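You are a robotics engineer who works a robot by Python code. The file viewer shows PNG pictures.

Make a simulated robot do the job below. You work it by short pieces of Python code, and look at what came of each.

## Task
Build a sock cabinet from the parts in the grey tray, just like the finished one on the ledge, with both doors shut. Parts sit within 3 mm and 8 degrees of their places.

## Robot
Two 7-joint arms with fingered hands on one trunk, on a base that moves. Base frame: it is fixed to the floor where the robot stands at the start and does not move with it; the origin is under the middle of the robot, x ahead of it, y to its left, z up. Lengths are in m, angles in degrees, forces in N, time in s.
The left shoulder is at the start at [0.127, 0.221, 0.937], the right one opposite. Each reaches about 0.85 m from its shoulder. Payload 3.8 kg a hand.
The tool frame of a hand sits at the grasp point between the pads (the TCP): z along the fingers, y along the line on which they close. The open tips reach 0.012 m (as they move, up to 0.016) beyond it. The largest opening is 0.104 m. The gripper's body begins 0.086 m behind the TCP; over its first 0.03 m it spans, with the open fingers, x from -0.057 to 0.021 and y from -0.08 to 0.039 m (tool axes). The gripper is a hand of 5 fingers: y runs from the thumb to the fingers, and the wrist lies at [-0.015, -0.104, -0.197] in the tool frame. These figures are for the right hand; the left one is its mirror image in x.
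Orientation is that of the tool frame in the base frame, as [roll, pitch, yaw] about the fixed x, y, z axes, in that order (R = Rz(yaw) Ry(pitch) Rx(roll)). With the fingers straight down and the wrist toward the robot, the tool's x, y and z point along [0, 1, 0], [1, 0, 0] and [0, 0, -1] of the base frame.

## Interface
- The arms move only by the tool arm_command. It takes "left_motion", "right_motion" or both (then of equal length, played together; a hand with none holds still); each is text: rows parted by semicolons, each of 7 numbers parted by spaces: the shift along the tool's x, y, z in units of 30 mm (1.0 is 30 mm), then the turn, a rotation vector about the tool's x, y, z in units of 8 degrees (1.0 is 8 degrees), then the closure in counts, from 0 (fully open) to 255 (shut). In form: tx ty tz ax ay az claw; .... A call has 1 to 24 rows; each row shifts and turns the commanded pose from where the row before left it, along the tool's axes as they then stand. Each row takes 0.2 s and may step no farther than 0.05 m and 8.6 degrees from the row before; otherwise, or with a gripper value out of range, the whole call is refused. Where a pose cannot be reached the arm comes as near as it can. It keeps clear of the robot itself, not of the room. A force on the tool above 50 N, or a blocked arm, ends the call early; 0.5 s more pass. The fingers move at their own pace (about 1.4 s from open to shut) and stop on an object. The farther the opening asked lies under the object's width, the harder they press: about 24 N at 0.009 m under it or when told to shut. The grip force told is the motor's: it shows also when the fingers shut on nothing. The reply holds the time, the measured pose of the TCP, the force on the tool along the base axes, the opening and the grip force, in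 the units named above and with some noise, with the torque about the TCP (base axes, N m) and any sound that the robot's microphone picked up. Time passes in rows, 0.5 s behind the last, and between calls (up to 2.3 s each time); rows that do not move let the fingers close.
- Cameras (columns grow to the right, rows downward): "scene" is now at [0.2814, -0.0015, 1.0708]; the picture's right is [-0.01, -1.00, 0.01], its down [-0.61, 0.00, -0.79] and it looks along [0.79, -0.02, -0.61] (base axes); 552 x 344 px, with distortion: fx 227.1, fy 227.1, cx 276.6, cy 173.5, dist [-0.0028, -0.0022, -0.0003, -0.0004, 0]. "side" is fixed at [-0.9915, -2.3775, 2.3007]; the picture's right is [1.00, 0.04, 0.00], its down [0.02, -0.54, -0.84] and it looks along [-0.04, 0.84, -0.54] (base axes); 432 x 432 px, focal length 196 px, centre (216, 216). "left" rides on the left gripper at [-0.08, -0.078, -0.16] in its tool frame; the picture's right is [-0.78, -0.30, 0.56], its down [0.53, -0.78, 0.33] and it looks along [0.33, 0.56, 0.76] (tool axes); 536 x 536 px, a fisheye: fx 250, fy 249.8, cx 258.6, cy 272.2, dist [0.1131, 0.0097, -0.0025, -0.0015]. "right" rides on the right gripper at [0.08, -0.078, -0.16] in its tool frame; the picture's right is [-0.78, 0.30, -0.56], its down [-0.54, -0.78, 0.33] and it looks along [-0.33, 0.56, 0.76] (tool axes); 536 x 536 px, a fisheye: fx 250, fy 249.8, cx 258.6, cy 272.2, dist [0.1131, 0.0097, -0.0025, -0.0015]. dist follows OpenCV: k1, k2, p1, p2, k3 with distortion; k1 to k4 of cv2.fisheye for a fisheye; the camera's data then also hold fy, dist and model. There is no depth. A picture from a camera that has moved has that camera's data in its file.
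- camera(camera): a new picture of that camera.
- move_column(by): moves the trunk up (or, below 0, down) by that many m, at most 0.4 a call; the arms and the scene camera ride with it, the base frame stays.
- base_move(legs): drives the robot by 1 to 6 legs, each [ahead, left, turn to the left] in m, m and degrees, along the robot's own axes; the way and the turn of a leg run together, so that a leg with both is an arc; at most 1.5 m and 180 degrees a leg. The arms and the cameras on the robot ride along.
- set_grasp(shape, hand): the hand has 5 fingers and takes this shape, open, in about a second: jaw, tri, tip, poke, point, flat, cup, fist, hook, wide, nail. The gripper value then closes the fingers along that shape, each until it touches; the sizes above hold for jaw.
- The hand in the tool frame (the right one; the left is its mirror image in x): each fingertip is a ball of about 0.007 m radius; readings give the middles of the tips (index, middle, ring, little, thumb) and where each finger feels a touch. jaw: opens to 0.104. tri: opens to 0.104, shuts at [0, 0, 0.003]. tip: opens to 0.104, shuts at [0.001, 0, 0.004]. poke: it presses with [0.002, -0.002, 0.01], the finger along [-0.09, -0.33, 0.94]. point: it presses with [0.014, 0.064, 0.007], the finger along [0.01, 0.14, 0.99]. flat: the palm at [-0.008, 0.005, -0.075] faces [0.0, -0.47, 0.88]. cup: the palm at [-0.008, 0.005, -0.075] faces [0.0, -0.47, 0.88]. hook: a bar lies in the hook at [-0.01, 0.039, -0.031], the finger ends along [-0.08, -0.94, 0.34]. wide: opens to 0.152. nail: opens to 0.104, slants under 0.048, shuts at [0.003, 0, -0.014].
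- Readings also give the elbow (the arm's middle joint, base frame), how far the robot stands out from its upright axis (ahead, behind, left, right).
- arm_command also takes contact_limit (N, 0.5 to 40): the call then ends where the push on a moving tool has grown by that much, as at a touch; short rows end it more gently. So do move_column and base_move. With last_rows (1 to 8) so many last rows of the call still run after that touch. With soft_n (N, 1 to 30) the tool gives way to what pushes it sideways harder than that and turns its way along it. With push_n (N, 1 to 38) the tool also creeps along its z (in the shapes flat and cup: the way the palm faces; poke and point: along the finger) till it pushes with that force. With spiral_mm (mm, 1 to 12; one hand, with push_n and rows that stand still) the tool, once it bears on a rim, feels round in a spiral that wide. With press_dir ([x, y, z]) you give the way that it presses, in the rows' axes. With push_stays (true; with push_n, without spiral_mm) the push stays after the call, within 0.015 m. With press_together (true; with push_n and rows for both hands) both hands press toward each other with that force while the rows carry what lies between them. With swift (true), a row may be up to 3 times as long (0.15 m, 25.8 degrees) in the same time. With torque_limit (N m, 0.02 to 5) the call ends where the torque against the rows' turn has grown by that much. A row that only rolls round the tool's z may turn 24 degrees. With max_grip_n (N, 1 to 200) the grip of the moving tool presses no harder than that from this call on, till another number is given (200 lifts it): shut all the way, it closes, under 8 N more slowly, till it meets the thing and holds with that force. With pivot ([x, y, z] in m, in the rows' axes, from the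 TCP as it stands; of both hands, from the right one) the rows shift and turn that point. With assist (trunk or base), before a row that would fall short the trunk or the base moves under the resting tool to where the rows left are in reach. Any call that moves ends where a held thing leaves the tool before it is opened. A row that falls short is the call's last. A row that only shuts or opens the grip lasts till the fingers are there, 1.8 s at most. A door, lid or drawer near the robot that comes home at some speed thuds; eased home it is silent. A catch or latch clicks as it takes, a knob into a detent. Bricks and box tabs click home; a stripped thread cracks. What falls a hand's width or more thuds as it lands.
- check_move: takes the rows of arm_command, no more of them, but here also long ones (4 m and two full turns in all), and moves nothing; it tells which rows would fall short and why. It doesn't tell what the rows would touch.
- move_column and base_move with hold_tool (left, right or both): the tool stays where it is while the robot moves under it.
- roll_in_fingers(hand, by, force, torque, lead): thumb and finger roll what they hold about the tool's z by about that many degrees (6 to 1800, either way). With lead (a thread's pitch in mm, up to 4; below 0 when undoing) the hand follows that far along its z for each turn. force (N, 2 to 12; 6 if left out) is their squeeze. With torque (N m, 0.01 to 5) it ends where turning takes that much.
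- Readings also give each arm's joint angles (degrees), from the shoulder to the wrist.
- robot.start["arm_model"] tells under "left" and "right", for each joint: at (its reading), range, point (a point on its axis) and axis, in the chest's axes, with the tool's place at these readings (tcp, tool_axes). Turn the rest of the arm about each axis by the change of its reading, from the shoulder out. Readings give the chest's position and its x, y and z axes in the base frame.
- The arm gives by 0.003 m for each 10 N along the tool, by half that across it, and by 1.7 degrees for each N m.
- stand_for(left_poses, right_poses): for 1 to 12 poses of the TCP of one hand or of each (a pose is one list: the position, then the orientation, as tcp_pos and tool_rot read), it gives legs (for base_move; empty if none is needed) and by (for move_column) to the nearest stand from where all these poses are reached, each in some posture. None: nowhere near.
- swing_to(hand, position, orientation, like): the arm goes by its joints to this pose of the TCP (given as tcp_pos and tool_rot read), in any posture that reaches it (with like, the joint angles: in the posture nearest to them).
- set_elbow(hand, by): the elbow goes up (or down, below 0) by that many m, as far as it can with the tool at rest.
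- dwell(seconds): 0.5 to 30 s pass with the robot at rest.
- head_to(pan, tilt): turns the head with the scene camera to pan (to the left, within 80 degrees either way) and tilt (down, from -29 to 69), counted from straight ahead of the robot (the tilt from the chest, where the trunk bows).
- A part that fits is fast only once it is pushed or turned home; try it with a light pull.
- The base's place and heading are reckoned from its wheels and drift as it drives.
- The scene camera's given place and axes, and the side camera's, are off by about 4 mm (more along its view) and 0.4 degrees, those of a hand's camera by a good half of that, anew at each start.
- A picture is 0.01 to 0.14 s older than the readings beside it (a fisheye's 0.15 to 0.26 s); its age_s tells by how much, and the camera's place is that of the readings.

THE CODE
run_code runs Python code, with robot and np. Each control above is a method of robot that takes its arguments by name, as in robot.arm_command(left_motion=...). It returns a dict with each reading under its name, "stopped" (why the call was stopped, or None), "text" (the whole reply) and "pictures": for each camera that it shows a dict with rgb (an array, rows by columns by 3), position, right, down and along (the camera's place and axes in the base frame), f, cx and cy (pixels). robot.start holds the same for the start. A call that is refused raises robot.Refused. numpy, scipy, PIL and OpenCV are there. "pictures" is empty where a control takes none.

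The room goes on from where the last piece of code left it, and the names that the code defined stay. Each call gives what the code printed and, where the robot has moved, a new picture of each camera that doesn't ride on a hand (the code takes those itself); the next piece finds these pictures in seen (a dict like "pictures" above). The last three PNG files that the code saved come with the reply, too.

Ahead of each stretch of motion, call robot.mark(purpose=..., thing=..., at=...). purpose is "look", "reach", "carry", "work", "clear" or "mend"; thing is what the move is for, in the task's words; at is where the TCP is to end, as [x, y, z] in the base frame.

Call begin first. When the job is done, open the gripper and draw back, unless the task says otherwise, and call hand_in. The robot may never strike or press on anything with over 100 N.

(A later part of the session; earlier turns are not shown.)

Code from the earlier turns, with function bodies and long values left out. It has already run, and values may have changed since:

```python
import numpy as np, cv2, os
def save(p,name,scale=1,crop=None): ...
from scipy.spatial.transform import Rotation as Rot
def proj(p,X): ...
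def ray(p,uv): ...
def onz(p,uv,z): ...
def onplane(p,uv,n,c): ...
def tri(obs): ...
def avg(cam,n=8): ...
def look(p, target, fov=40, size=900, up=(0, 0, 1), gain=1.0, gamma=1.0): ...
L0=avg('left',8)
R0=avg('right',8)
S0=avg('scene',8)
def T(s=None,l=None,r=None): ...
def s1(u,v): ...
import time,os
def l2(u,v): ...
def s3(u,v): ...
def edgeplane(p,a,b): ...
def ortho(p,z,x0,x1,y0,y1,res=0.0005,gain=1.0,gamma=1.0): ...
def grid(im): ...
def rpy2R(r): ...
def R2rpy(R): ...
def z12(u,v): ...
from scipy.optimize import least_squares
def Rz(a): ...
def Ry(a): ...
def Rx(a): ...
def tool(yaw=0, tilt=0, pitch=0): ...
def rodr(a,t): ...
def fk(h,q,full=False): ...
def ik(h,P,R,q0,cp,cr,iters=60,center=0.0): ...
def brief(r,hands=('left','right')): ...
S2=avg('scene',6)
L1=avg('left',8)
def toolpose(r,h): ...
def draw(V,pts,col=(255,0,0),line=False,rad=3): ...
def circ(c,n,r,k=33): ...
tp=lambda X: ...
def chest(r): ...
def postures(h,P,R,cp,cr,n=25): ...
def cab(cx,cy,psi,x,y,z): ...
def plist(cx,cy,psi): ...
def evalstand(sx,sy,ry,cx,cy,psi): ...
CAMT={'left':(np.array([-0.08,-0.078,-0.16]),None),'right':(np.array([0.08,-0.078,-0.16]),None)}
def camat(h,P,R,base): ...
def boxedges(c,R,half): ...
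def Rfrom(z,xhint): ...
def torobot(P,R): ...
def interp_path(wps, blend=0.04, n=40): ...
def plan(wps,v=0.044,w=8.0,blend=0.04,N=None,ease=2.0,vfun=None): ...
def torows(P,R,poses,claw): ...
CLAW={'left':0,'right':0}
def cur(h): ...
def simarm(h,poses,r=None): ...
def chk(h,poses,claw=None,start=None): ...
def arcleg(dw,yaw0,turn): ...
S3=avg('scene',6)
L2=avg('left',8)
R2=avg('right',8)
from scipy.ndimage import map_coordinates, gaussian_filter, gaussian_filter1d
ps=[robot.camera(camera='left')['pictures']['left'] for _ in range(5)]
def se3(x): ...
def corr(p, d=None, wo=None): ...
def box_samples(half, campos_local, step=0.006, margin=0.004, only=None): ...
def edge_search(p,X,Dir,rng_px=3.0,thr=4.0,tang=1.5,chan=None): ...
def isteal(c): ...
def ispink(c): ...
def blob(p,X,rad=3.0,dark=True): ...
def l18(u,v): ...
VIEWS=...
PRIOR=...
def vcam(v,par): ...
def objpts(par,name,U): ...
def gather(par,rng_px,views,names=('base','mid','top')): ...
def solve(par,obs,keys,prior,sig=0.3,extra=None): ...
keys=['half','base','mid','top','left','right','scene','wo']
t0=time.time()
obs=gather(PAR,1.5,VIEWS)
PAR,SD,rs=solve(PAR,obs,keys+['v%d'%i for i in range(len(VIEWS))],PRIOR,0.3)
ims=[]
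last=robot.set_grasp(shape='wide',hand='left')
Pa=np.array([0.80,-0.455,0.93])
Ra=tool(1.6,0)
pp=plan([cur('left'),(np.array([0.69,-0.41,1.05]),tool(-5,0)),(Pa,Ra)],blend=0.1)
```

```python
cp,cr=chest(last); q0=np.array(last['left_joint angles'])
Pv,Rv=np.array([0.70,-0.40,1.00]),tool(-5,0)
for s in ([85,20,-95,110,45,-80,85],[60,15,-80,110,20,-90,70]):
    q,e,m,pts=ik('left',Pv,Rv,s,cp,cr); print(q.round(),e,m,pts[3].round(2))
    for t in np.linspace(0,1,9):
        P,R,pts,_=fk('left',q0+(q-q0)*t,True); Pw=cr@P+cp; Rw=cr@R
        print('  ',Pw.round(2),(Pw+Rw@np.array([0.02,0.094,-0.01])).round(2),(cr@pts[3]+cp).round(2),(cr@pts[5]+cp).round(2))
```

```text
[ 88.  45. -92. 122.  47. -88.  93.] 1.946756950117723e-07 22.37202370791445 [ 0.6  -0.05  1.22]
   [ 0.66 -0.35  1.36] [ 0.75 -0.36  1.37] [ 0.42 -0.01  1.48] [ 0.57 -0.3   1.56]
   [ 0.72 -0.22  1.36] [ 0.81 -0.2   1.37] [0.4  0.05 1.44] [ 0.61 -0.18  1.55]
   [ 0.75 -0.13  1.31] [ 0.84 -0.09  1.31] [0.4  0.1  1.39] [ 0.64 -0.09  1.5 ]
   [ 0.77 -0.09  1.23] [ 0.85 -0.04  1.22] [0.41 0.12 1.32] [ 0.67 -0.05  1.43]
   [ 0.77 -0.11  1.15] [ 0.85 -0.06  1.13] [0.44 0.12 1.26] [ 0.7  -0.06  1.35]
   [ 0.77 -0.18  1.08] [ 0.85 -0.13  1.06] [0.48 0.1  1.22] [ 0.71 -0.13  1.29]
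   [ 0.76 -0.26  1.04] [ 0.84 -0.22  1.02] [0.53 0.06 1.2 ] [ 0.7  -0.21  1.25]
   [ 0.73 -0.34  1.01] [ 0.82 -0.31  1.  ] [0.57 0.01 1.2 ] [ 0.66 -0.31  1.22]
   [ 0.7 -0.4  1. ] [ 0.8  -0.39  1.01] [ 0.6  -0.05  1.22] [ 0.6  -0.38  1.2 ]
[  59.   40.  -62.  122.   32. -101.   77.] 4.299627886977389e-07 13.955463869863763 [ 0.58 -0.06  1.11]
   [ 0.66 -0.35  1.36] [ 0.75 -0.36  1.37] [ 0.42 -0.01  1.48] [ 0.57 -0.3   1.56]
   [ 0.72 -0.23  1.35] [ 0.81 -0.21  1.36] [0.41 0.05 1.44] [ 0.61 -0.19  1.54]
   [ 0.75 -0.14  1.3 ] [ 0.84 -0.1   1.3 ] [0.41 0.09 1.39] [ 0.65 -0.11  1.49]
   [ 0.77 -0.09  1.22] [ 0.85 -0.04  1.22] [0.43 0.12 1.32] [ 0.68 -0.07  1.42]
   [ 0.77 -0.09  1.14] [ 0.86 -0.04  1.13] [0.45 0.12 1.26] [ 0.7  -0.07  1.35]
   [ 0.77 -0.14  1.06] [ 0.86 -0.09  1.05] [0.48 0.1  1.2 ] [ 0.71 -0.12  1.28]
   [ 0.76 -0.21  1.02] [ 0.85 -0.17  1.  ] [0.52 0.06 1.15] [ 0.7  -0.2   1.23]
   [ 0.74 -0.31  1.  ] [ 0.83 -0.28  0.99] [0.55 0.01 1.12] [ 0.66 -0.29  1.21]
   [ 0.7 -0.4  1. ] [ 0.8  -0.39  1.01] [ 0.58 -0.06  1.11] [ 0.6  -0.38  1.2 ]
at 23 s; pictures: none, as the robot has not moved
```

```python
HANDPTS=np.array([[x,y,z] for x in(-0.023,0.058) for y,z in((0.094,-0.006),(-0.092,-0.006),(0.074,-0.06),(0.039,-0.12))]+[[-0.095,-0.09,-0.175]])
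best=[]
for X in (0.58,0.61,0.64):
  for Y in (-0.15,-0.22,-0.3,-0.36):
    for Z in (1.0,1.06):
      for yw in (-20,-50,-80):
        for s in ([80,60,-90,130,60,-70,50],[50,50,-60,130,40,-90,50]):
            Pt=np.array([X,Y,Z]); Rt=tool(yw,0); q,e,m,pts=ik('left',Pt,Rt,s,cp,cr,iters=25)
            if e>1e-3 or m<6 or q[1]>85: continue
            mx=0;dev=0;P0=cur('left')[0]; ey=-1
            for t in np.linspace(0,1,9):
                P,R,pts,_=fk('left',q0+(q-q0)*t,True); Pw=cr@P+cp; Hh=HANDPTS@(cr@R).T+Pw
                mx=max(mx,np.max(Hh[:,0]-np.maximum(Hh[:,2]-1.2,0)*0.5)); d=(Pt-P0)/np.linalg.norm(Pt-P0); dev=max(dev,np.linalg.norm(np.cross(Pw-P0,d))); ey=max(ey,(cr@pts[3]+cp)[1])
            best.append((round(mx,3),round(dev,3),round(ey,2),X,Y,Z,yw,round(m),q.round().tolist()))
best.sort(key=lambda b:b[0]+max(b[1]-0.15,0))
for b in best[:12]: print(b)
```

```text
(np.float64(0.809), np.float64(0.165), np.float64(0.12), 0.61, -0.3, 1.06, -80, 7, [50.0, 83.0, -41.0, 137.0, 97.0, -60.0, -10.0])
(np.float64(0.821), np.float64(0.173), np.float64(0.12), 0.64, -0.3, 1.06, -80, 13, [51.0, 79.0, -42.0, 131.0, 96.0, -63.0, -13.0])
(np.float64(0.836), np.float64(0.183), np.float64(0.12), 0.61, -0.3, 1.0, -80, 7, [45.0, 84.0, -49.0, 137.0, 88.0, -52.0, -11.0])
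(np.float64(0.825), np.float64(0.207), np.float64(0.13), 0.64, -0.3, 1.06, -80, 13, [88.0, 82.0, -81.0, 131.0, 100.0, -57.0, -14.0])
(np.float64(0.829), np.float64(0.204), np.float64(0.12), 0.61, -0.36, 1.06, -80, 10, [55.0, 65.0, -46.0, 134.0, 84.0, -69.0, 1.0])
(np.float64(0.846), np.float64(0.189), np.float64(0.12), 0.64, -0.3, 1.0, -80, 13, [46.0, 80.0, -49.0, 131.0, 90.0, -55.0, -15.0])
(np.float64(0.837), np.float64(0.211), np.float64(0.12), 0.64, -0.36, 1.06, -80, 16, [56.0, 63.0, -46.0, 128.0, 85.0, -70.0, -3.0])
(np.float64(0.829), np.float64(0.22), np.float64(0.13), 0.61, -0.36, 1.06, -80, 10, [88.0, 72.0, -81.0, 134.0, 91.0, -57.0, 2.0])
(np.float64(0.836), np.float64(0.22), np.float64(0.12), 0.64, -0.36, 1.06, -50, 7, [54.0, 62.0, -45.0, 137.0, 63.0, -79.0, 36.0])
(np.float64(0.846), np.float64(0.22), np.float64(0.12), 0.61, -0.36, 1.0, -80, 11, [50.0, 67.0, -52.0, 133.0, 77.0, -61.0, -1.0])
(np.float64(0.841), np.float64(0.225), np.float64(0.13), 0.64, -0.36, 1.06, -80, 16, [88.0, 70.0, -81.0, 128.0, 93.0, -58.0, -3.0])
(np.float64(0.847), np.float64(0.222), np.float64(0.13), 0.64, -0.3, 1.0, -80, 13, [82.0, 82.0, -86.0, 131.0, 93.0, -49.0, -15.0])
at 23 s; pictures: none, as the robot has not moved
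```

```python
def chkw(h,wps,start=None,claw=0):
    P,R=start or cur(h)
    r=robot.check_move(**{h+'_motion':';'.join(torows(P,R,[(np.array(p,float),q) for p,q in wps],claw))}); return r['text'].split('\n')[0][:170]
for via,yw in (((0.64,-0.1,1.1),-20),((0.62,0.0,1.1),0),((0.62,0.05,1.0),0),((0.62,0.1,1.0),10),((0.66,0.1,1.15),0),((0.60,-0.2,0.95),-20)):
    print(via,chkw('left',[(via,tool(yw,0)),((0.70,-0.3,0.95),tool(0,0)),((0.833,-0.464,0.82),tool(0,0))]))
best=[]
for X in (0.60,0.64,0.68):
  for Y in (-0.1,-0.03,0.05,0.1):
    for Z in (1.0,1.08):
      for yw in (10,-20,-50):
        for s in ([20,75,-10,130,80,-70,30],[50,75,-50,130,70,-70,30]):
            Pt=np.array([X,Y,Z]); Rt=tool(yw,0); q,e,m,pts=ik('left',Pt,Rt,s,cp,cr,iters=25)
            if e>1e-3 or m<6 or q[1]>85: continue
            mx=0;dev=0;P0=cur('left')[0]; ey=-1
            for t in np.linspace(0,1,9):
                P,R,pts,_=fk('left',q0+(q-q0)*t,True); Pw=cr@P+cp; Hh=HANDPTS@(cr@R).T+Pw
                mx=max(mx,np.max(Hh[:,0]-np.maximum(Hh[:,2]-1.2,0)*0.5)); d=(Pt-P0)/np.linalg.norm(Pt-P0); dev=max(dev,np.linalg.norm(np.cross(Pw-P0,d))); ey=max(ey,(cr@pts[3]+cp)[1],Hh[:,1].max())
            best.append((round(float(mx),3),round(float(dev),3),round(float(ey),2),X,Y,Z,yw,round(m),q.round().tolist()))
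best.sort(key=lambda b:b[0]+max(b[1]-0.15,0))
for b in best[:12]: print(b)
```

```text
(0.64, -0.1, 1.1) left hand would fall short: row 1, 2 (row 1: joint 4 at its end (1 is at the shoulder); short by 0.057 m and 0.0 degrees; another posture of the arm reaches the last pose
(0.62, 0.0, 1.1) left hand would fall short: row 1, 2, 3 (row 1: joint 4, 6 at its end (1 is at the shoulder); short by 0.11 m and 5.0 degrees; another posture of the arm reaches the last
(0.62, 0.05, 1.0) left hand would fall short: row 1, 2 (row 1: joint 4 at its end (1 is at the shoulder); short by 0.258 m and 10.0 degrees; another posture of the arm reaches the last pos
(0.62, 0.1, 1.0) left hand would fall short: row 1, 2 (row 1: joint 4, 6 at its end (1 is at the shoulder); short by 0.266 m and 13.0 degrees; another posture of the arm reaches the last 
(0.66, 0.1, 1.15) every row is in reach
(0.6, -0.2, 0.95) left hand would fall short: row 1, 2, 3 (row 1: joint 4 at its end (1 is at the shoulder); short by 0.224 m and 0.0 degrees; another posture of the arm reaches the last p
(0.761, 0.058, 0.13, 0.6, -0.03, 1.08, -50, 9, [-25.0, 38.0, 70.0, 133.0, 91.0, -106.0, -27.0])
(0.785, 0.08, 0.14, 0.6, 0.05, 1.08, -20, 11, [-28.0, 33.0, 80.0, 132.0, 78.0, -104.0, -15.0])
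(0.788, 0.053, 0.12, 0.64, -0.1, 1.08, -50, 9, [-20.0, 47.0, 55.0, 135.0, 85.0, -96.0, -15.0])
(0.789, 0.099, 0.19, 0.6, 0.1, 1.08, -20, 10, [-28.0, 35.0, 83.0, 123.0, 78.0, -105.0, -23.0])
(0.79, 0.063, 0.12, 0.64, -0.03, 1.08, -50, 13, [-22.0, 44.0, 63.0, 127.0, 88.0, -102.0, -27.0])
(0.794, 0.098, 0.17, 0.6, 0.1, 1.08, 10, 10, [-30.0, 31.0, 82.0, 134.0, 61.0, -102.0, 5.0])
(0.799, 0.074, 0.13, 0.6, -0.03, 1.0, -50, 11, [-37.0, 31.0, 64.0, 133.0, 85.0, -91.0, -37.0])
(0.799, 0.085, 0.16, 0.64, 0.05, 1.08, -50, 8, [-23.0, 45.0, 71.0, 114.0, 90.0, -107.0, -39.0])
(0.81, 0.081, 0.14, 0.64, 0.05, 1.08, -20, 15, [-25.0, 39.0, 73.0, 127.0, 75.0, -100.0, -13.0])
(0.812, 0.08, 0.13, 0.64, 0.05, 1.08, 10, 7, [-28.0, 38.0, 71.0, 137.0, 56.0, -101.0, 17.0])
(0.812, 0.061, 0.12, 0.68, -0.1, 1.08, -50, 16, [-16.0, 54.0, 48.0, 128.0, 85.0, -92.0, -16.0])
(0.813, 0.1, 0.19, 0.64, 0.1, 1.08, -20, 14, [-26.0, 40.0, 77.0, 118.0, 76.0, -101.0, -21.0])
at 23 s; pictures: scene, side
```

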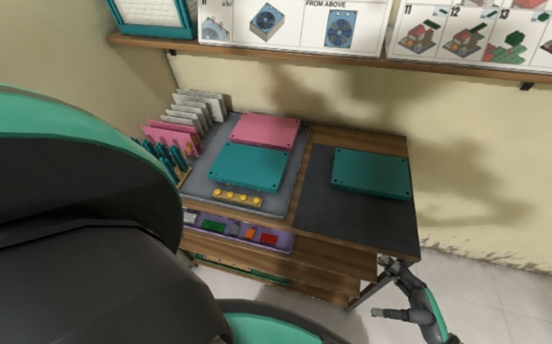

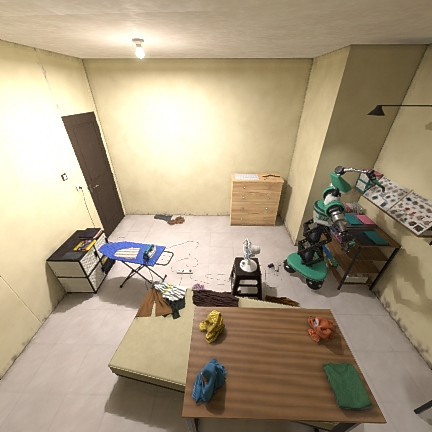

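```python
Pt,Rt=np.array([0.64,-0.11,1.07]),tool(-50,0)
q,e,m,pts=ik('left',Pt,Rt,[-20,47,55,135,85,-96,-15],cp,cr); print(q.round(),m)
last=robot.swing_to(hand='left',position=Pt.tolist(),orientation=R2rpy(Rt).tolist(),like=q.tolist()); brief(last,['left']); print(last['chest position'])
def grab(h,n=8):
    p=avg(h,n)
    if h in('left','right'): p['tool']=cur(h)
    return p
L3=grab('left')
pp=plan([cur('left'),(np.array([0.76,-0.36,0.95]),tool(-10,0)),(np.array([0.833,-0.47,0.875]),tool(1.6,0))],blend=0.08)
for q,e,m,pts in simarm('left',pp)[::2]: print(q.round(),round(e,4),pts[3].round(2),pts[5].round(2))
chk('left',pp)
save(L3,'a.png',1.5)
```

```text
[-21.  47.  52. 136.  84. -95. -15.] 7.701266509489528
t=26.1 stopped=None
L pos [0.6405, -0.1094, 1.0694] rot [179.8, 0.1, 40.1] F [0.5, -0.5, -0.1] T [0.0, 0.03, 0.05] w 0.1516 gf 0.0 q [-33.8, 51.9, 59.6, 136.5, 88.6, -85.4, -14.0] elbow [0.331, 0.112, 1.1012]
stops so far: 1
[0.2163, -0.3424, 1.2402]
[-34.  54.  57. 137.  86. -82. -10.] 0.0 [0.34 0.11 1.11] [ 0.59 -0.03  1.26]
[-32.  69.  39. 138.  69. -68.  18.] 0.0 [0.39 0.13 1.15] [ 0.6  -0.11  1.23]
[-34. 109.  25. 132.  56. -48.  65.] 0.0 [0.5  0.08 1.31] [ 0.63 -0.2   1.19]
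[-53. 133.  38. 120.  52. -50.  94.] 0.0 [ 0.58 -0.02  1.34] [ 0.65 -0.29  1.16]
[-66. 147.  47. 102.  56. -54. 102.] 0.0272 [ 0.61 -0.1   1.31] [ 0.69 -0.36  1.13]
[-66. 147.  49.  86.  60. -54. 107.] 0.1791 [ 0.61 -0.1   1.31] [ 0.77 -0.35  1.17]
check: every row is in reach
left fingertips at the last pose, as now bent (base frame): [[0.914, -0.474, 0.889], [0.914, -0.457, 0.887], [0.914, -0.44, 0.891], [0.906, -0.423, 0.91], [0.749, -0.473, 0.889]]
at 26 s; pictures: scene, side, a.png
```

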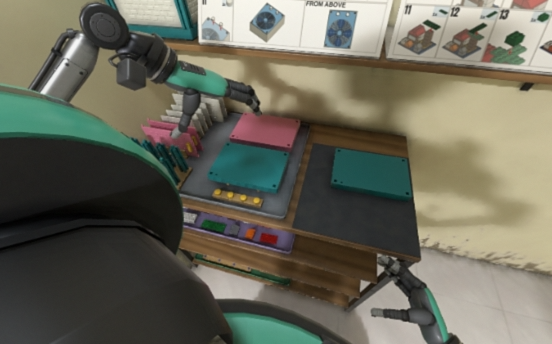

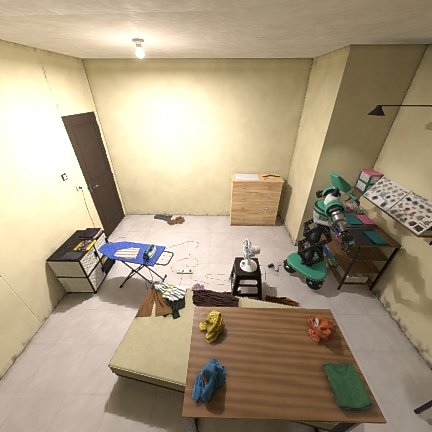

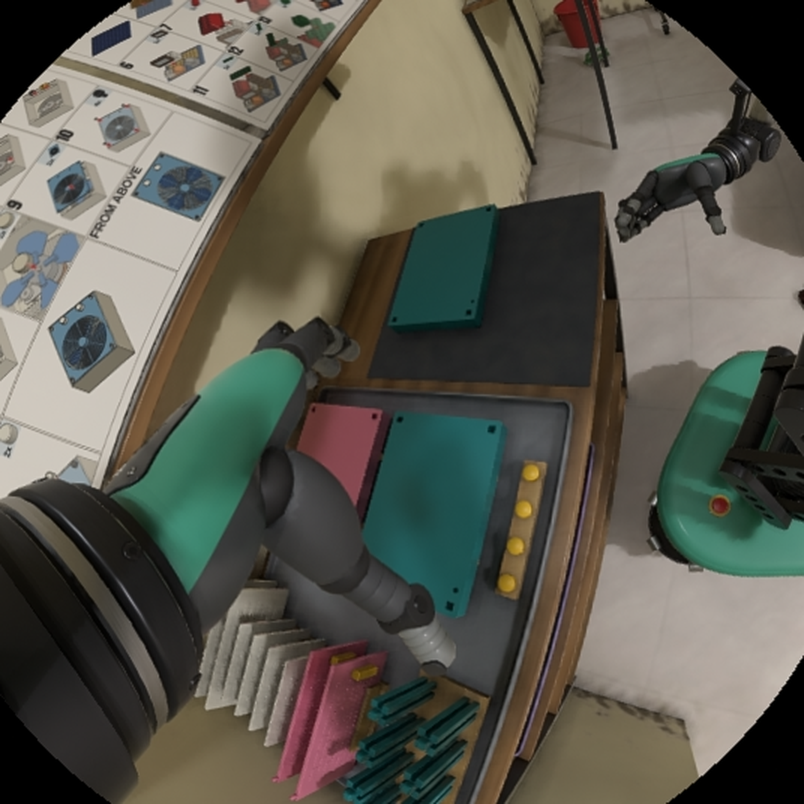

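```python
LOG=[]
def send(h,poses,claw=None,start=None,quiet=False,**kw):
    global last
    P,R=start or cur(h)
    if claw is None: claw=CLAW[h]
    rows=torows(P,R,poses,claw)
    for i in range(0,len(rows),24):
        last=robot.arm_command(**{h+'_motion':';'.join(rows[i:i+24])},**kw); LOG.append({k:v for k,v in last.items() if k!='pictures'})
        if last['stopped']: break
    CLAW[h]=int(round(claw[-1] if hasattr(claw,'__len__') else claw))
    if not quiet:
        brief(last,[h]); P2,R2_=cur(h); print('  err mm',((P2-poses[-1][0])*1000).round(1),'deg',np.degrees(Rot.from_matrix(R2_@poses[-1][1].T).as_rotvec()).round(2))
    return last
pp=plan([cur('left'),(np.array([0.76,-0.36,0.95]),tool(-10,0)),(np.array([0.8334,-0.467,0.842]),tool(1.6,0))],blend=0.08)
send('left',pp); print(last['pictures'].keys())
L4=grab('left'); R3=grab('right')
save(L4,'a.png',1.8); save(look(R3,[0.83,-0.46,0.85],45,(1000,600),gain=1.4),'b.png')
```

```text
t=29.7 stopped=None
L pos [0.8314, -0.4662, 0.8417] rot [-179.6, -0.3, 91.3] F [0.2, 0.2, -0.1] T [0.03, 0.04, 0.0] w 0.1516 gf 0.0 q [44.2, 10.0, -45.2, 70.6, 2.4, -76.8, 60.3] elbow [0.5348, -0.1884, 1.0315]
left joints allow a turn about the tool's z of: [100.0, -50.0]
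stops so far: 1
  err mm [-2.   0.8 -0.3] deg [ 0.29  0.41 -0.3 ]
dict_keys([])
at 30 s; pictures: scene, side, a.png, b.png
```

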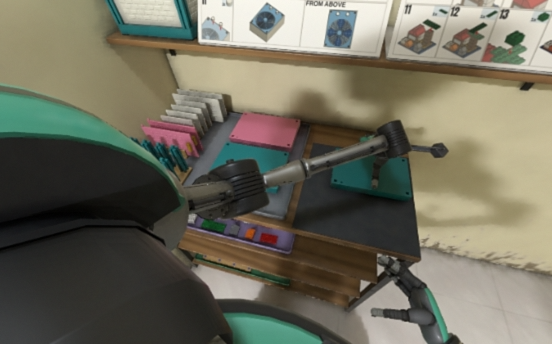

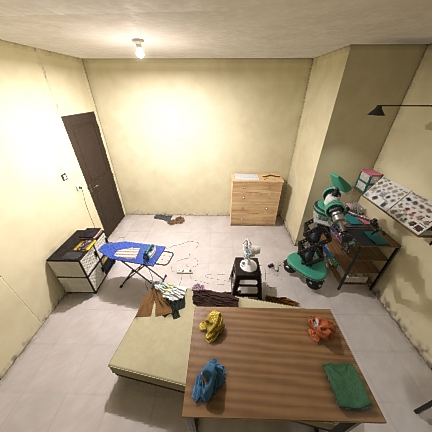

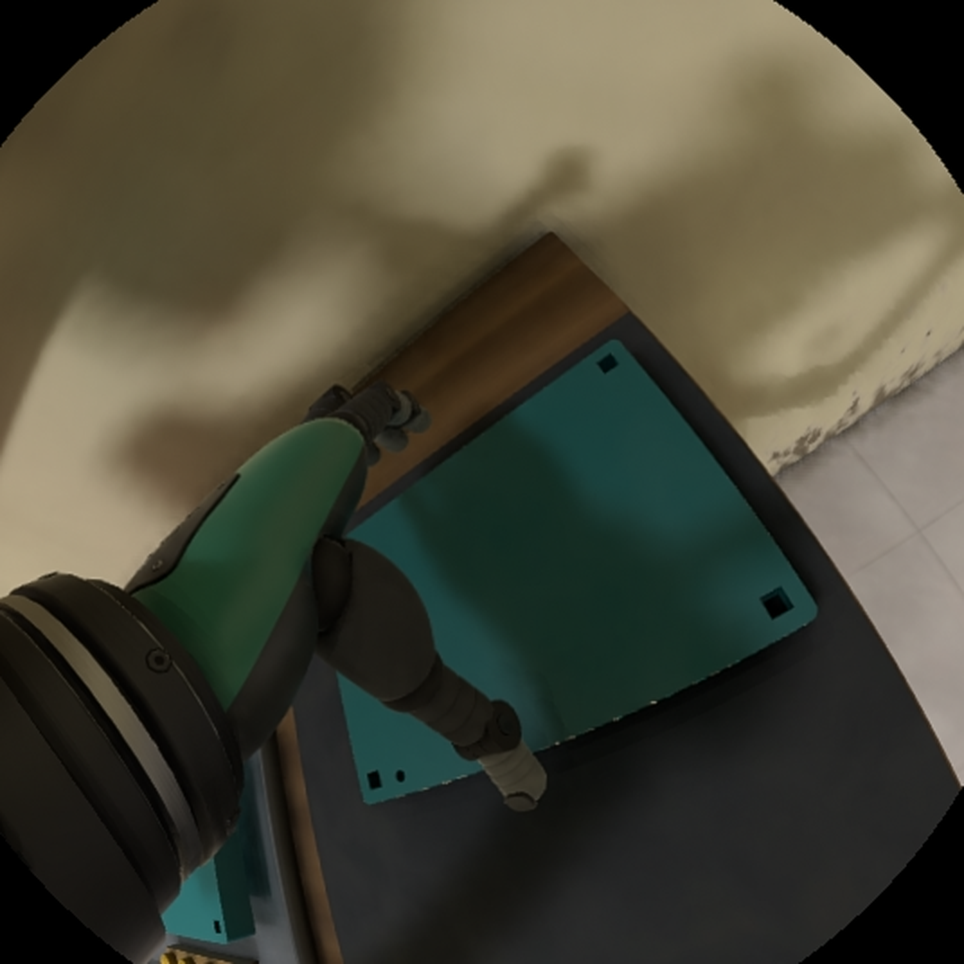

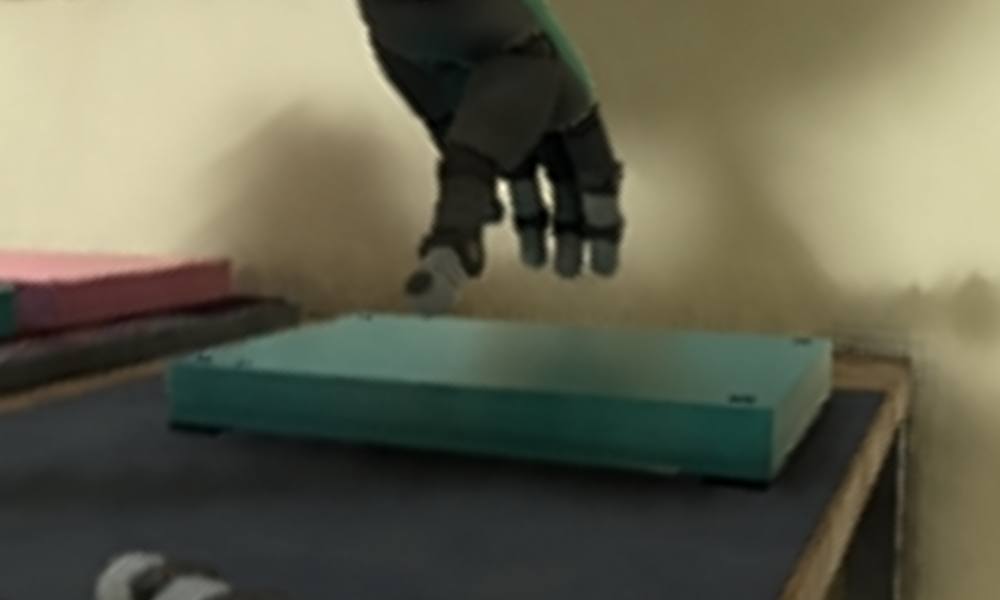

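```python
def addview(p,cam,objs=None,old=0):
    v=dict(p=p,cam=cam,old=old,id=len(VIEWS))
    if objs is not None: v['objs']=objs
    VIEWS.append(v); PAR['v%d'%v['id']]=np.zeros(6); PRIOR['v%d'%v['id']]=np.array([.0005]*3+[.0012]*3); return v
addview(L3,'left'); addview(L4,'left',('base',))
for rg,sg in ((4,1.0),(2,0.4)):
    obs=gather(PAR,rg,VIEWS); PAR,SD,rs=solve(PAR,obs,keys,PRIOR,sg)
obs=gather(PAR,1.5,VIEWS); PAR,SD,rs=solve(PAR,obs,keys+['v%d'%i for i in range(len(VIEWS))],PRIOR,0.3)
for k in keys: print(k,PAR[k],SD[k])
print([(o[0]['id'],o[1],len(e),round(float(np.median(np.abs(e))),2)) for o,e in zip(obs,rs) if o[0]['id']>7])
print([PAR['v%d'%i] for i in (5,8,9)])
q=vcam(VIEWS[9],PAR); b=PAR['base']; Rb=rodr([0,0,1],b[3])
def rect(p,c,R,hw,hh,res,gain=1.0,gamma=1.0):
    # picture of the plane through c spanned by R's x (up) and y (left)
    xs=np.arange(hh,-hh,-res); ys=np.arange(hw,-hw,-res); Y,X=np.meshgrid(ys,xs)
    Pw=np.array(c)+X.reshape(-1,1)*R[:,0]+Y.reshape(-1,1)*R[:,1]
    uv=proj(p,Pw).reshape(X.shape+(2,)).astype(np.float32)
    im=cv2.remap(np.asarray(p['rgb'],np.float32),uv[...,0],uv[...,1],cv2.INTER_CUBIC)
    return (255*np.clip(im*gain/255,0,1)**gamma).astype(np.uint8)
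ims=[]
for cx_,cy_ in ((-.064,.089),(-.064,-.099),(.064,-.099)):
    im=rect(q,b[:3]+Rb@np.array([cx_,cy_,PAR['half'][2]]),Rb,0.025,0.02,0.0001,2.0,0.8).copy()
    cv2.line(im,(250,0),(250,399),(255,0,0),1); cv2.line(im,(0,200),(499,200),(255,0,0),1); ims.append(im)
save(np.hstack(ims),'a.png')
q3=vcam(VIEWS[8],PAR); zt=b[2]-PAR['half'][2]-0.003
print('mat',onz(q3,np.array([(589,386),(602,192),(370,378)])/1.5-0.17,zt))
```

```text
half [0.0754 0.11   0.0105] [0.0001 0.0002 0.0001]
base [ 0.8357 -0.4647  0.814   0.0296] [0.001  0.0008 0.001  0.0019]
mid [ 0.7564 -0.1021  0.8283  0.0164] [0.0009 0.0008 0.0011 0.0019]
top [ 0.9287 -0.099   0.8282  0.0184] [0.001  0.0008 0.0011 0.0025]
left [-0.0004 -0.0016  0.0028 -0.0003  0.0025 -0.0014] [0.001  0.0009 0.0009 0.0012 0.0012 0.0013]
right [ 0.001   0.0007  0.0015 -0.0082  0.0021 -0.0007] [0.0011 0.0012 0.0012 0.0017 0.0017 0.0015]
scene [0.0007 0.0021 0.006  0.0008 0.0046 0.0007] [0.0014 0.0013 0.0012 0.0015 0.0017 0.0014]
wo [-0.0001  0.0011 -0.0028] [0.0009 0.0014 0.0012]
[(8, 'base', 176, 0.13), (8, 'mid', 124, 0.13), (8, 'top', 65, 0.08), (9, 'base', 75, 0.08)]
[array([-0.    , -0.    ,  0.0004, -0.0001, -0.0009, -0.0017]), array([ 0.0004, -0.    ,  0.0002,  0.0006,  0.0021,  0.0029]), array([ 0.    , -0.    , -0.0001, -0.0003, -0.0004, -0.0002])]
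mat [[ 0.6003 -0.2775  0.8005]
 [ 0.6025 -0.5913  0.8005]
 [ 0.9306 -0.2706  0.8005]]
at 30 s; pictures: a.png
```

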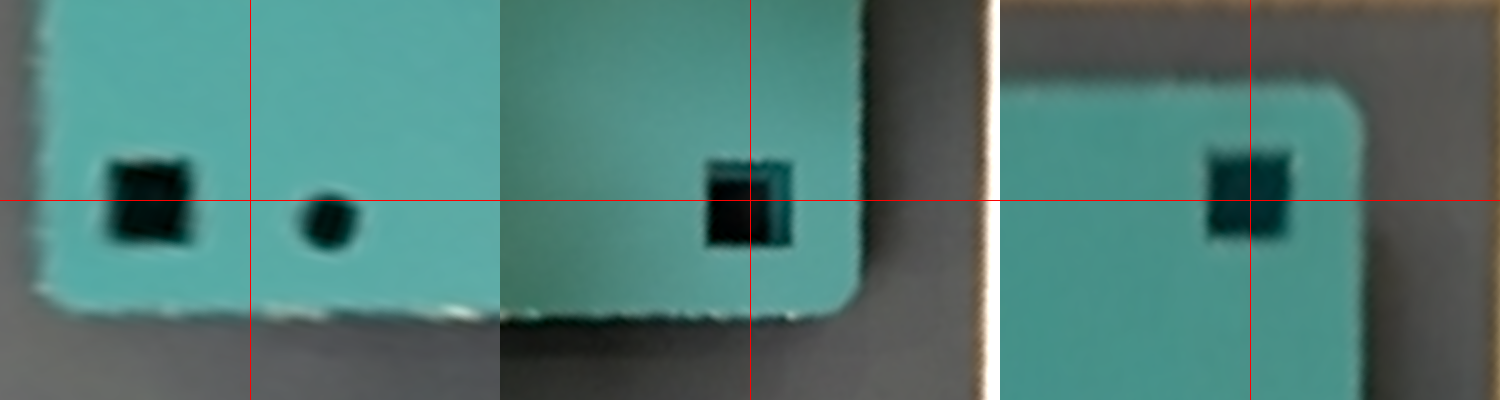

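```python
tips=np.array(last['left_fingertips'])
def dragpose(c,psi,gap):
    R=tool(psi-6.7,0,-10); T_=np.array([c[0],c[1],0])+Rz(psi)@np.array([0.0754+0.007+gap,-0.055,0.8165])
    return T_-R@tips[0],R
b=PAR['base']; psi0=np.degrees(b[3])
P1,R1=dragpose(b[:2],psi0,0.005)
print(((tips@R1.T+P1-np.array([b[0],b[1],0]))@Rz(psi0)).round(4))
pp=plan([cur('left'),(P1+np.array([0,0,0.022]),R1),(P1,R1)],v=0.02,w=4,blend=0.012)
send('left',pp)
robot.mark(purpose='carry',thing='bottom board, forward on the mat',at=dragpose((0.703,-0.405),-8,0)[0].tolist())
wps=[cur('left'),dragpose(b[:2],psi0,0.0)]+[dragpose(b[:2]+(np.array([0.703,-0.405])-b[:2])*t,psi0+(-8-psi0)*t,0) for t in (0.25,)]
pp=plan(wps,v=0.005,blend=0.003,ease=0)
send('left',pp,contact_limit=18)
```

```text
[[ 0.0874 -0.055   0.8165]
 [ 0.0895 -0.0376  0.814 ]
 [ 0.0925 -0.0213  0.8191]
 [ 0.09   -0.0038  0.8386]
 [-0.0736 -0.0297  0.8452]]
t=31.3 stopped=None
L pos [0.8421, -0.5043, 0.817] rot [-170.3, 0.0, 85.3] F [-0.1, 0.0, -0.7] T [0.0, 0.0, -0.03] w 0.1516 gf 0.1 q [53.7, -0.2, -43.0, 45.3, 11.6, -68.3, 48.4] elbow [0.5493, -0.2504, 1.0698]
left joints allow a turn about the tool's z of: [60.0, -20.0]
stops so far: 1
  err mm [ 0.2 -0.8  0.6] deg [-0.03 -0.3   0.31]
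t=33.6 stopped=None
L pos [0.805, -0.4895, 0.8168] rot [-170.4, 0.3, 82.6] F [2.6, -2.0, 1.1] T [-0.02, -0.03, -0.06] w 0.1513 gf 0.1 q [45.6, 7.3, -44.9, 64.6, 12.4, -74.8, 49.8] elbow [0.5363, -0.2026, 1.0392]
left_touch: [[-0.0067, 0.0726, -0.0229], -, -, -, -]
left joints allow a turn about the tool's z of: [80.0, -50.0]
stops so far: 1
  err mm [ 2.9 -0.8  0.4] deg [-0.35 -0.36  0.03]
at 34 s; pictures: scene, side
```

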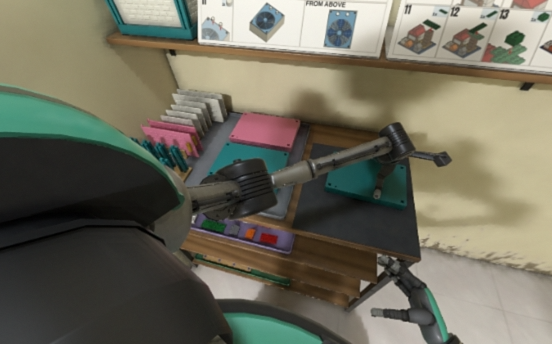

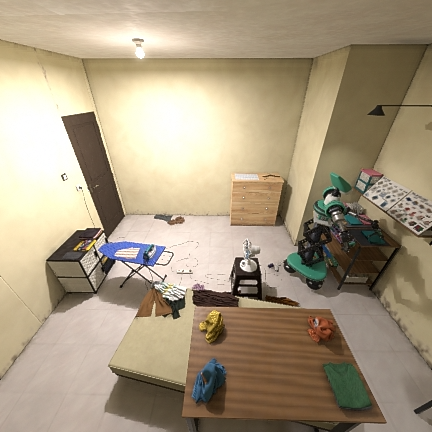

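```python
print(tips, last['left_fingertips'])
def fitboard(views,guess,name='base',free=(0,1,3),ranges=((8,2.0),(4,1.0),(2,0.4),(1.5,0.3))):
    par=dict(PAR); par[name]=np.array(guess,float); free=list(free)
    for rg,sg in ranges:
        obs=gather(par,rg,views,(name,)); o0=par[name].copy(); cams=[vcam(o[0],par) for o in obs]
        def res(x,raw=False):
            par[name]=o0.copy(); par[name][free]=x
            es=[((proj(c,objpts(par,name,o[2]))-o[3])*o[4]).sum(1) for c,o in zip(cams,obs)]
            if raw: return es
            e=np.concatenate(es); return np.sign(e)*np.sqrt(np.log1p((e/sg)**2))
        s=least_squares(res,o0[free],x_scale=0.001,method='lm'); es=res(s.x,True)
    o=par[name].copy(); print(name,o[:3].round(4),'yaw %.2f'%np.degrees(o[3]),[(len(e),round(float(np.median(np.abs(e))),2)) for e in es]); return o
def V_(p,cam): return dict(p=p,cam=cam,old=0)
L5=grab('left'); S4=avg('scene',4); R4=grab('right')
PAR['base0']=PAR['base'].copy()
g=onz(vcam(V_(S4,'scene'),PAR),[(328,185),(403,201)],0.8245); print(g)
d=g[0]-g[1]; ps_=np.arctan2(-d[0],d[1]); c=(g[0]+g[1])/2+rodr([0,0,1],ps_)@np.array([0.064,0,0])
o=fitboard([V_(L5,'left'),V_(S4,'scene'),V_(R4,'right')],[c[0],c[1],0.814,ps_])
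P,R=cur('left'); print(((np.array(last['left_fingertips'])@R.T+P-np.array([o[0],o[1],0]))@rodr([0,0,1],o[3])).round(4))
save(L5,'a.png',1.2)
```

```text
[[-0.0063  0.0824 -0.0146]
 [ 0.0112  0.0829 -0.0122]
 [ 0.0278  0.0831 -0.0174]
 [ 0.0449  0.0752 -0.0358]
 [ 0.     -0.083  -0.0146]] [[-0.0059, 0.0808, -0.0127], [0.0112, 0.0829, -0.0122], [0.0278, 0.0831, -0.0174], [0.0449, 0.0752, -0.0358], [0.0, -0.083, -0.0146]]
[[ 0.7453 -0.3507  0.8245]
 [ 0.7432 -0.5544  0.8245]]
base [ 0.8099 -0.454   0.814 ] yaw -2.41 [(61, 0.11), (114, 0.25), (26, 0.58)]
[[ 0.0775 -0.0486  0.8159]
 [ 0.081  -0.0318  0.8149]
 [ 0.0835 -0.0153  0.82  ]
 [ 0.0803  0.0023  0.8393]
 [-0.0825 -0.0286  0.845 ]]
at 34 s; pictures: a.png
```

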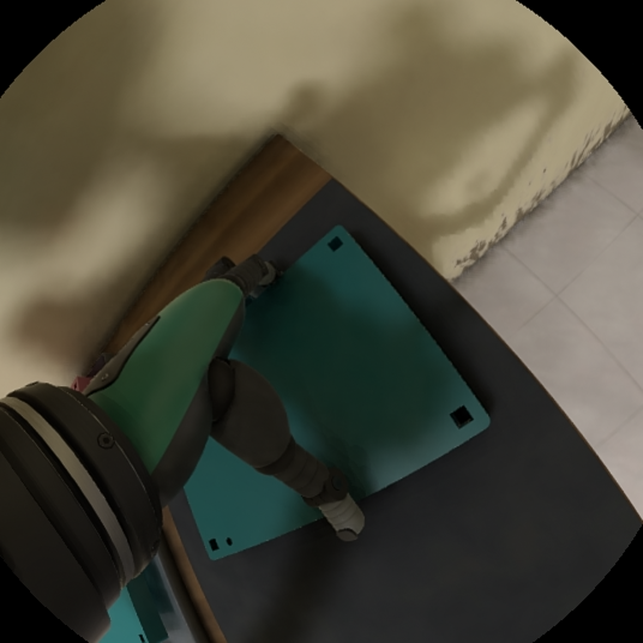

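```python
ims=[]
for p,cam in ((L5,'left'),(S4,'scene'),(R4,'right')):
    oo=fitboard([V_(p,cam)],o,ranges=((4,1.0),(2,0.4),(1.5,0.3)))
    q=vcam(V_(p,cam),PAR); V=look(q,[0.81,-0.454,0.82],{'left':100,'scene':30,'right':42}[cam],(640,560),gain=1.8,gamma=0.8)
    for a,b_ in boxedges(o[:3],rodr([0,0,1],o[3]),PAR['half']): draw(V,np.array([a,b_]),line=True)
    draw(V,np.array(last['left_fingertips'])@R.T+P,(0,255,0)); ims.append(V['rgb'])
save(np.hstack(ims),'a.png')
```

```text
base [ 0.8099 -0.454   0.814 ] yaw -2.43 [(61, 0.11)]
base [ 0.8095 -0.4554  0.814 ] yaw -2.52 [(115, 0.14)]
base [ 0.8125 -0.4551  0.814 ] yaw -2.15 [(26, 0.12)]
at 34 s; pictures: a.png
```

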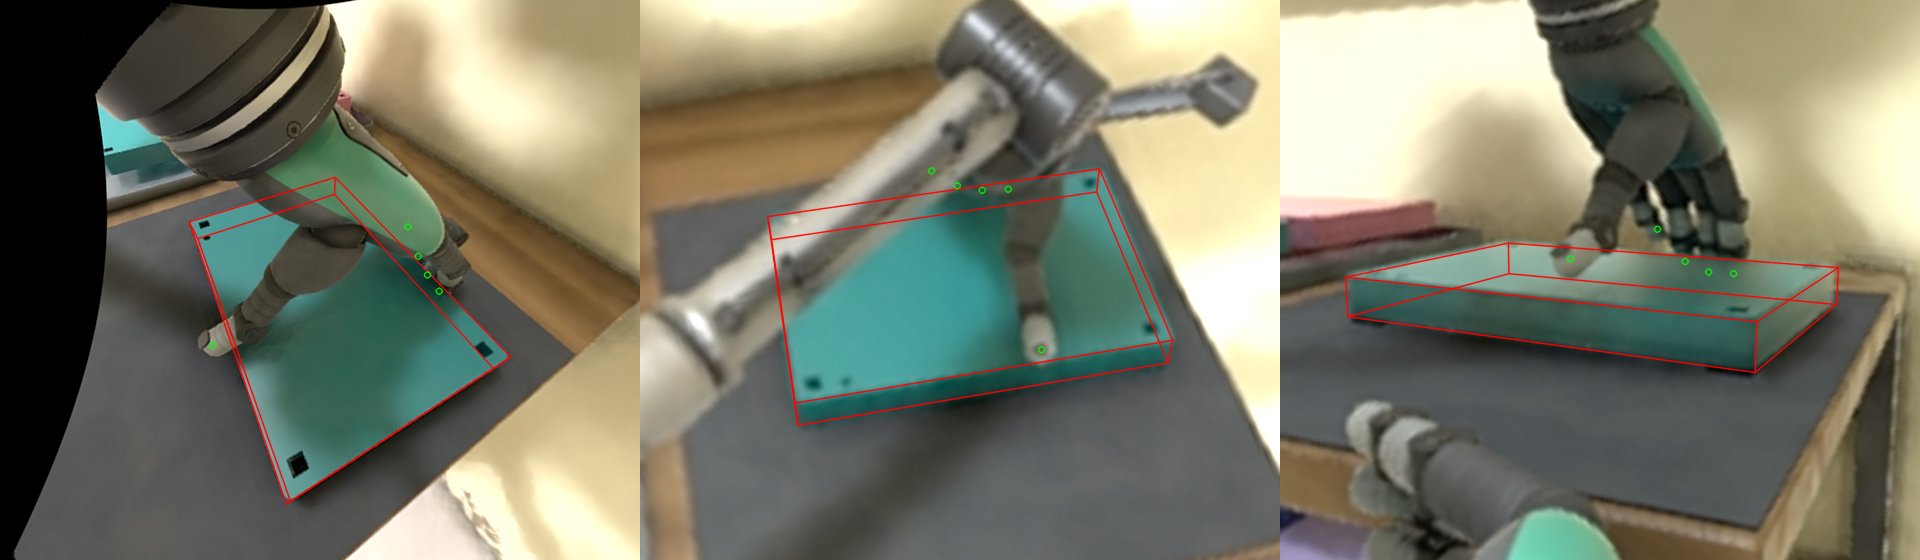

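```python
P,R=cur('left'); print('cam vs reading',(R.T@(L5['position']-P)),CAMT['left'][0])
tips=np.array(last['left_fingertips'])
Rn=tool(-3.5,0,-10); Tn=np.array([0.703,-0.405,0])+Rz(-8)@np.array([0.0775,-0.049,0.8159]); Pn=Tn-Rn@tips[0]
pp=plan([cur('left'),(Pn,Rn)],v=0.012,w=3)
send('left',pp)
L6=grab('left'); S5=avg('scene',4); R5=grab('right')
g=None
o=fitboard([V_(L6,'left'),V_(S5,'scene')],[0.703,-0.405,0.814,np.radians(-8)],ranges=((14,3.0),(8,2.0),(4,1.0),(2,0.4),(1.5,0.3)))
def showboard(p,cam,o,fov,size=(640,520)):
    V=look(vcam(V_(p,cam),PAR),o[:3],fov,size,gain=1.8,gamma=0.8)
    for a,b_ in boxedges(o[:3],rodr([0,0,1],o[3]),PAR['half']): draw(V,np.array([a,b_]),line=True)
    return V['rgb']
save(np.hstack([showboard(L6,'left',o,105),showboard(R5,'right',o,60)]),'a.png')
```

```text
cam vs reading [-0.0801 -0.0778 -0.1597] [-0.0805 -0.0758 -0.1608]
t=36.5 stopped=None
L pos [0.6894, -0.4535, 0.8161] rot [-169.6, -0.2, 85.9] F [3.2, -1.4, 1.4] T [0.06, -0.09, -0.16] w 0.1521 gf 0.1 q [29.7, 16.7, -47.6, 95.7, 6.9, -89.0, 61.7] elbow [0.4864, -0.1377, 0.9891]
left_touch: [[-0.0047, 0.0732, -0.0203], [0.0119, 0.0781, -0.0135], [0.0282, 0.0795, -0.0217], -, -]
left joints allow a turn about the tool's z of: [150.0, -60.0]
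stops so far: 1
  err mm [-2.3 -0.1 -1.3] deg [ 0.23  0.39 -0.6 ]
base [ 0.7065 -0.4078  0.814 ] yaw -13.39 [(47, 0.16), (101, 0.21)]
at 37 s; pictures: scene, side, a.png
```

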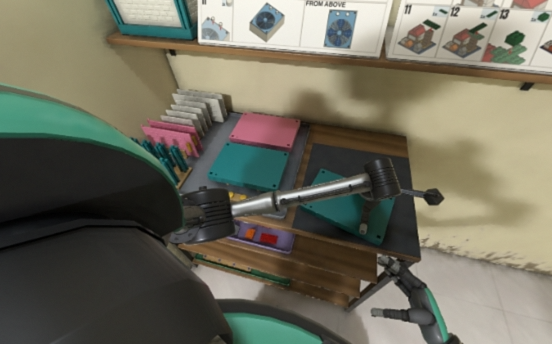

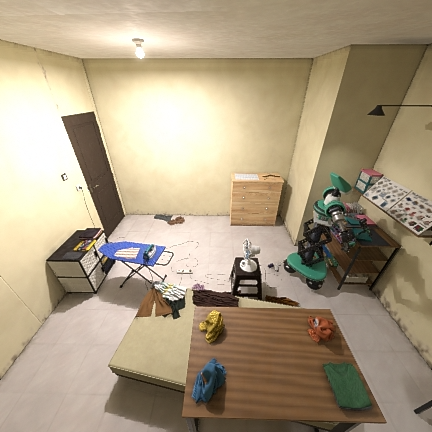

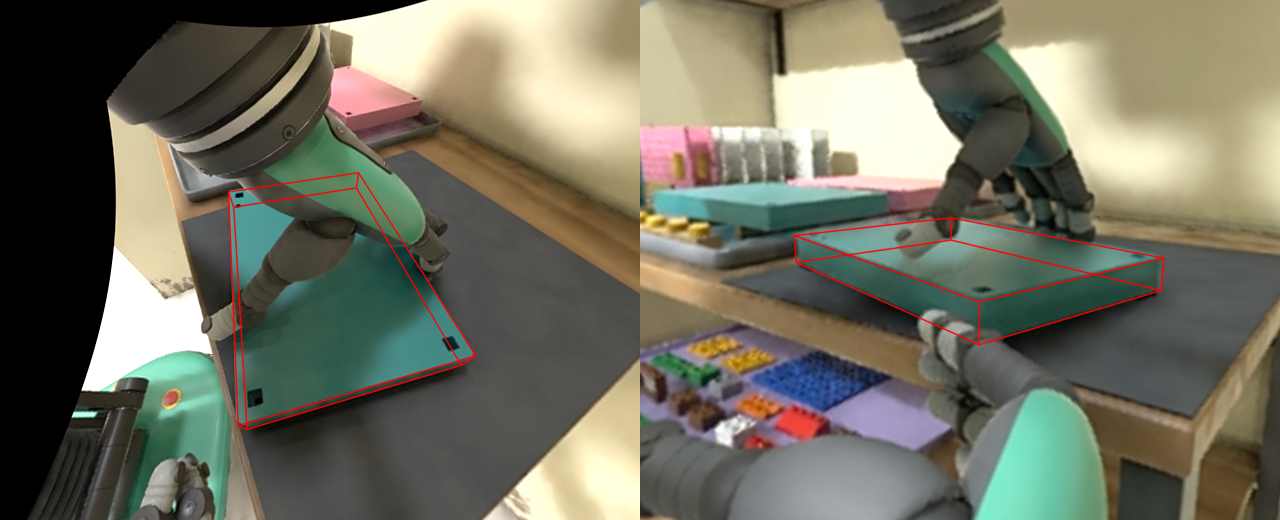

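```python
PAR['base']=o.copy()
for v in VIEWS: 
    if 'objs' not in v: v['objs']=('base','mid','top')
    v['objs']=tuple('base0' if n=='base' else n for n in v['objs'])
for nm,p in (('L2',L2),('L3',L3),('L4',L4),('L5',L5),('L6',L6),('R2',R2),('R3',R3),('R4',R4),('R5',R5)):
    P,R=p['tool']; M=Rot.from_matrix(np.stack([p['right'],p['down'],p['along']],1)).as_matrix(); h='left' if nm[0]=='L' else 'right'
    print(nm,(R.T@(p['position']-P)*1000).round(1),np.degrees(Rot.from_matrix(R.T@M@CAMT[h][1].T).as_rotvec()).round(2),p['position'])
# posts: overlay a first model
def post_model(h=0.096,w=0.010,g=0.0025,t=0.004,th=0.010,top=True,bot=False):
    E=[]
    for sx in(-1,1):
        for sy in(-1,1):
            E.append(((sx*w,sy*w,0),(sx*w,sy*w,h)))
            for z in (0,h):
                E.append(((sx*w,sy*w,z),(sx*w,sy*g,z))); E.append(((sx*w,sy*w,z),(sx*g,sy*w,z)))
            if top:
                E.append(((sx*t,sy*t,h),(sx*t,sy*t,h+th)))
            if bot:
                E.append(((sx*t,sy*t,0),(sx*t,sy*t,-th)))
    for z in ([h+th] if top else [])+([-th] if bot else []):
        E+=[((t,t,z),(t,-t,z)),((t,-t,z),(-t,-t,z)),((-t,-t,z),(-t,t,z)),((-t,t,z),(t,t,z))]
    return np.array(E,float)
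def drawE(V,E,c,R,col=(255,0,0)):
    for e in E: draw(V,e@R.T+np.array(c),col,line=True)
ims=[]
for v,fov in ((VIEWS[0],30),(VIEWS[6],26),(VIEWS[8],28),(V_(R5,'right'),16)):
    V=look(vcam(v,PAR),[0.67,0.15,0.87],fov,(800,600),gain=1.5,gamma=0.85)
    for i in (0,1):
        for j in (0,3):
            drawE(V,post_model(h=0.096),[0.646+0.052*i-0.0008*j,0.103+0.047*j+0.001*i,0.813],Rz(1))
    ims.append(V['rgb'])
save(np.vstack([np.hstack(ims[:2]),np.hstack(ims[2:])]),'a.png')
```

```text
L2 [ -79.5  -77.  -161.4] [-0.08  0.07  0.03] [ 0.5609 -0.3958  1.5245]
L3 [ -79.3  -77.  -161.6] [-0.18  0.15 -0.09] [ 0.5301 -0.1009  1.2309]
L4 [ -80.9  -76.4 -160.8] [-0.28 -0.01 -0.09] [ 0.758  -0.5496  1.0026]
L5 [ -80.1  -77.8 -159.7] [-0.11  0.18  0.09] [ 0.7451 -0.5616  0.9877]
L6 [ -80.   -75.5 -162.2] [-0.27 -0.03 -0.1 ] [ 0.6388 -0.5307  0.989 ]
R2 [  81.1  -76.6 -160.7] [ 0.02 -0.21 -0.11] [ 0.4091 -0.6434  0.9014]
R3 [  81.1  -76.6 -160.7] [ 0.01 -0.2  -0.1 ] [ 0.4091 -0.6436  0.9014]
R4 [  81.   -76.6 -160.7] [ 0.02 -0.18 -0.08] [ 0.4094 -0.6436  0.9012]
R5 [  81.   -76.6 -160.7] [ 0.01 -0.19 -0.09] [ 0.4094 -0.6437  0.9012]
at 37 s; pictures: a.png
```

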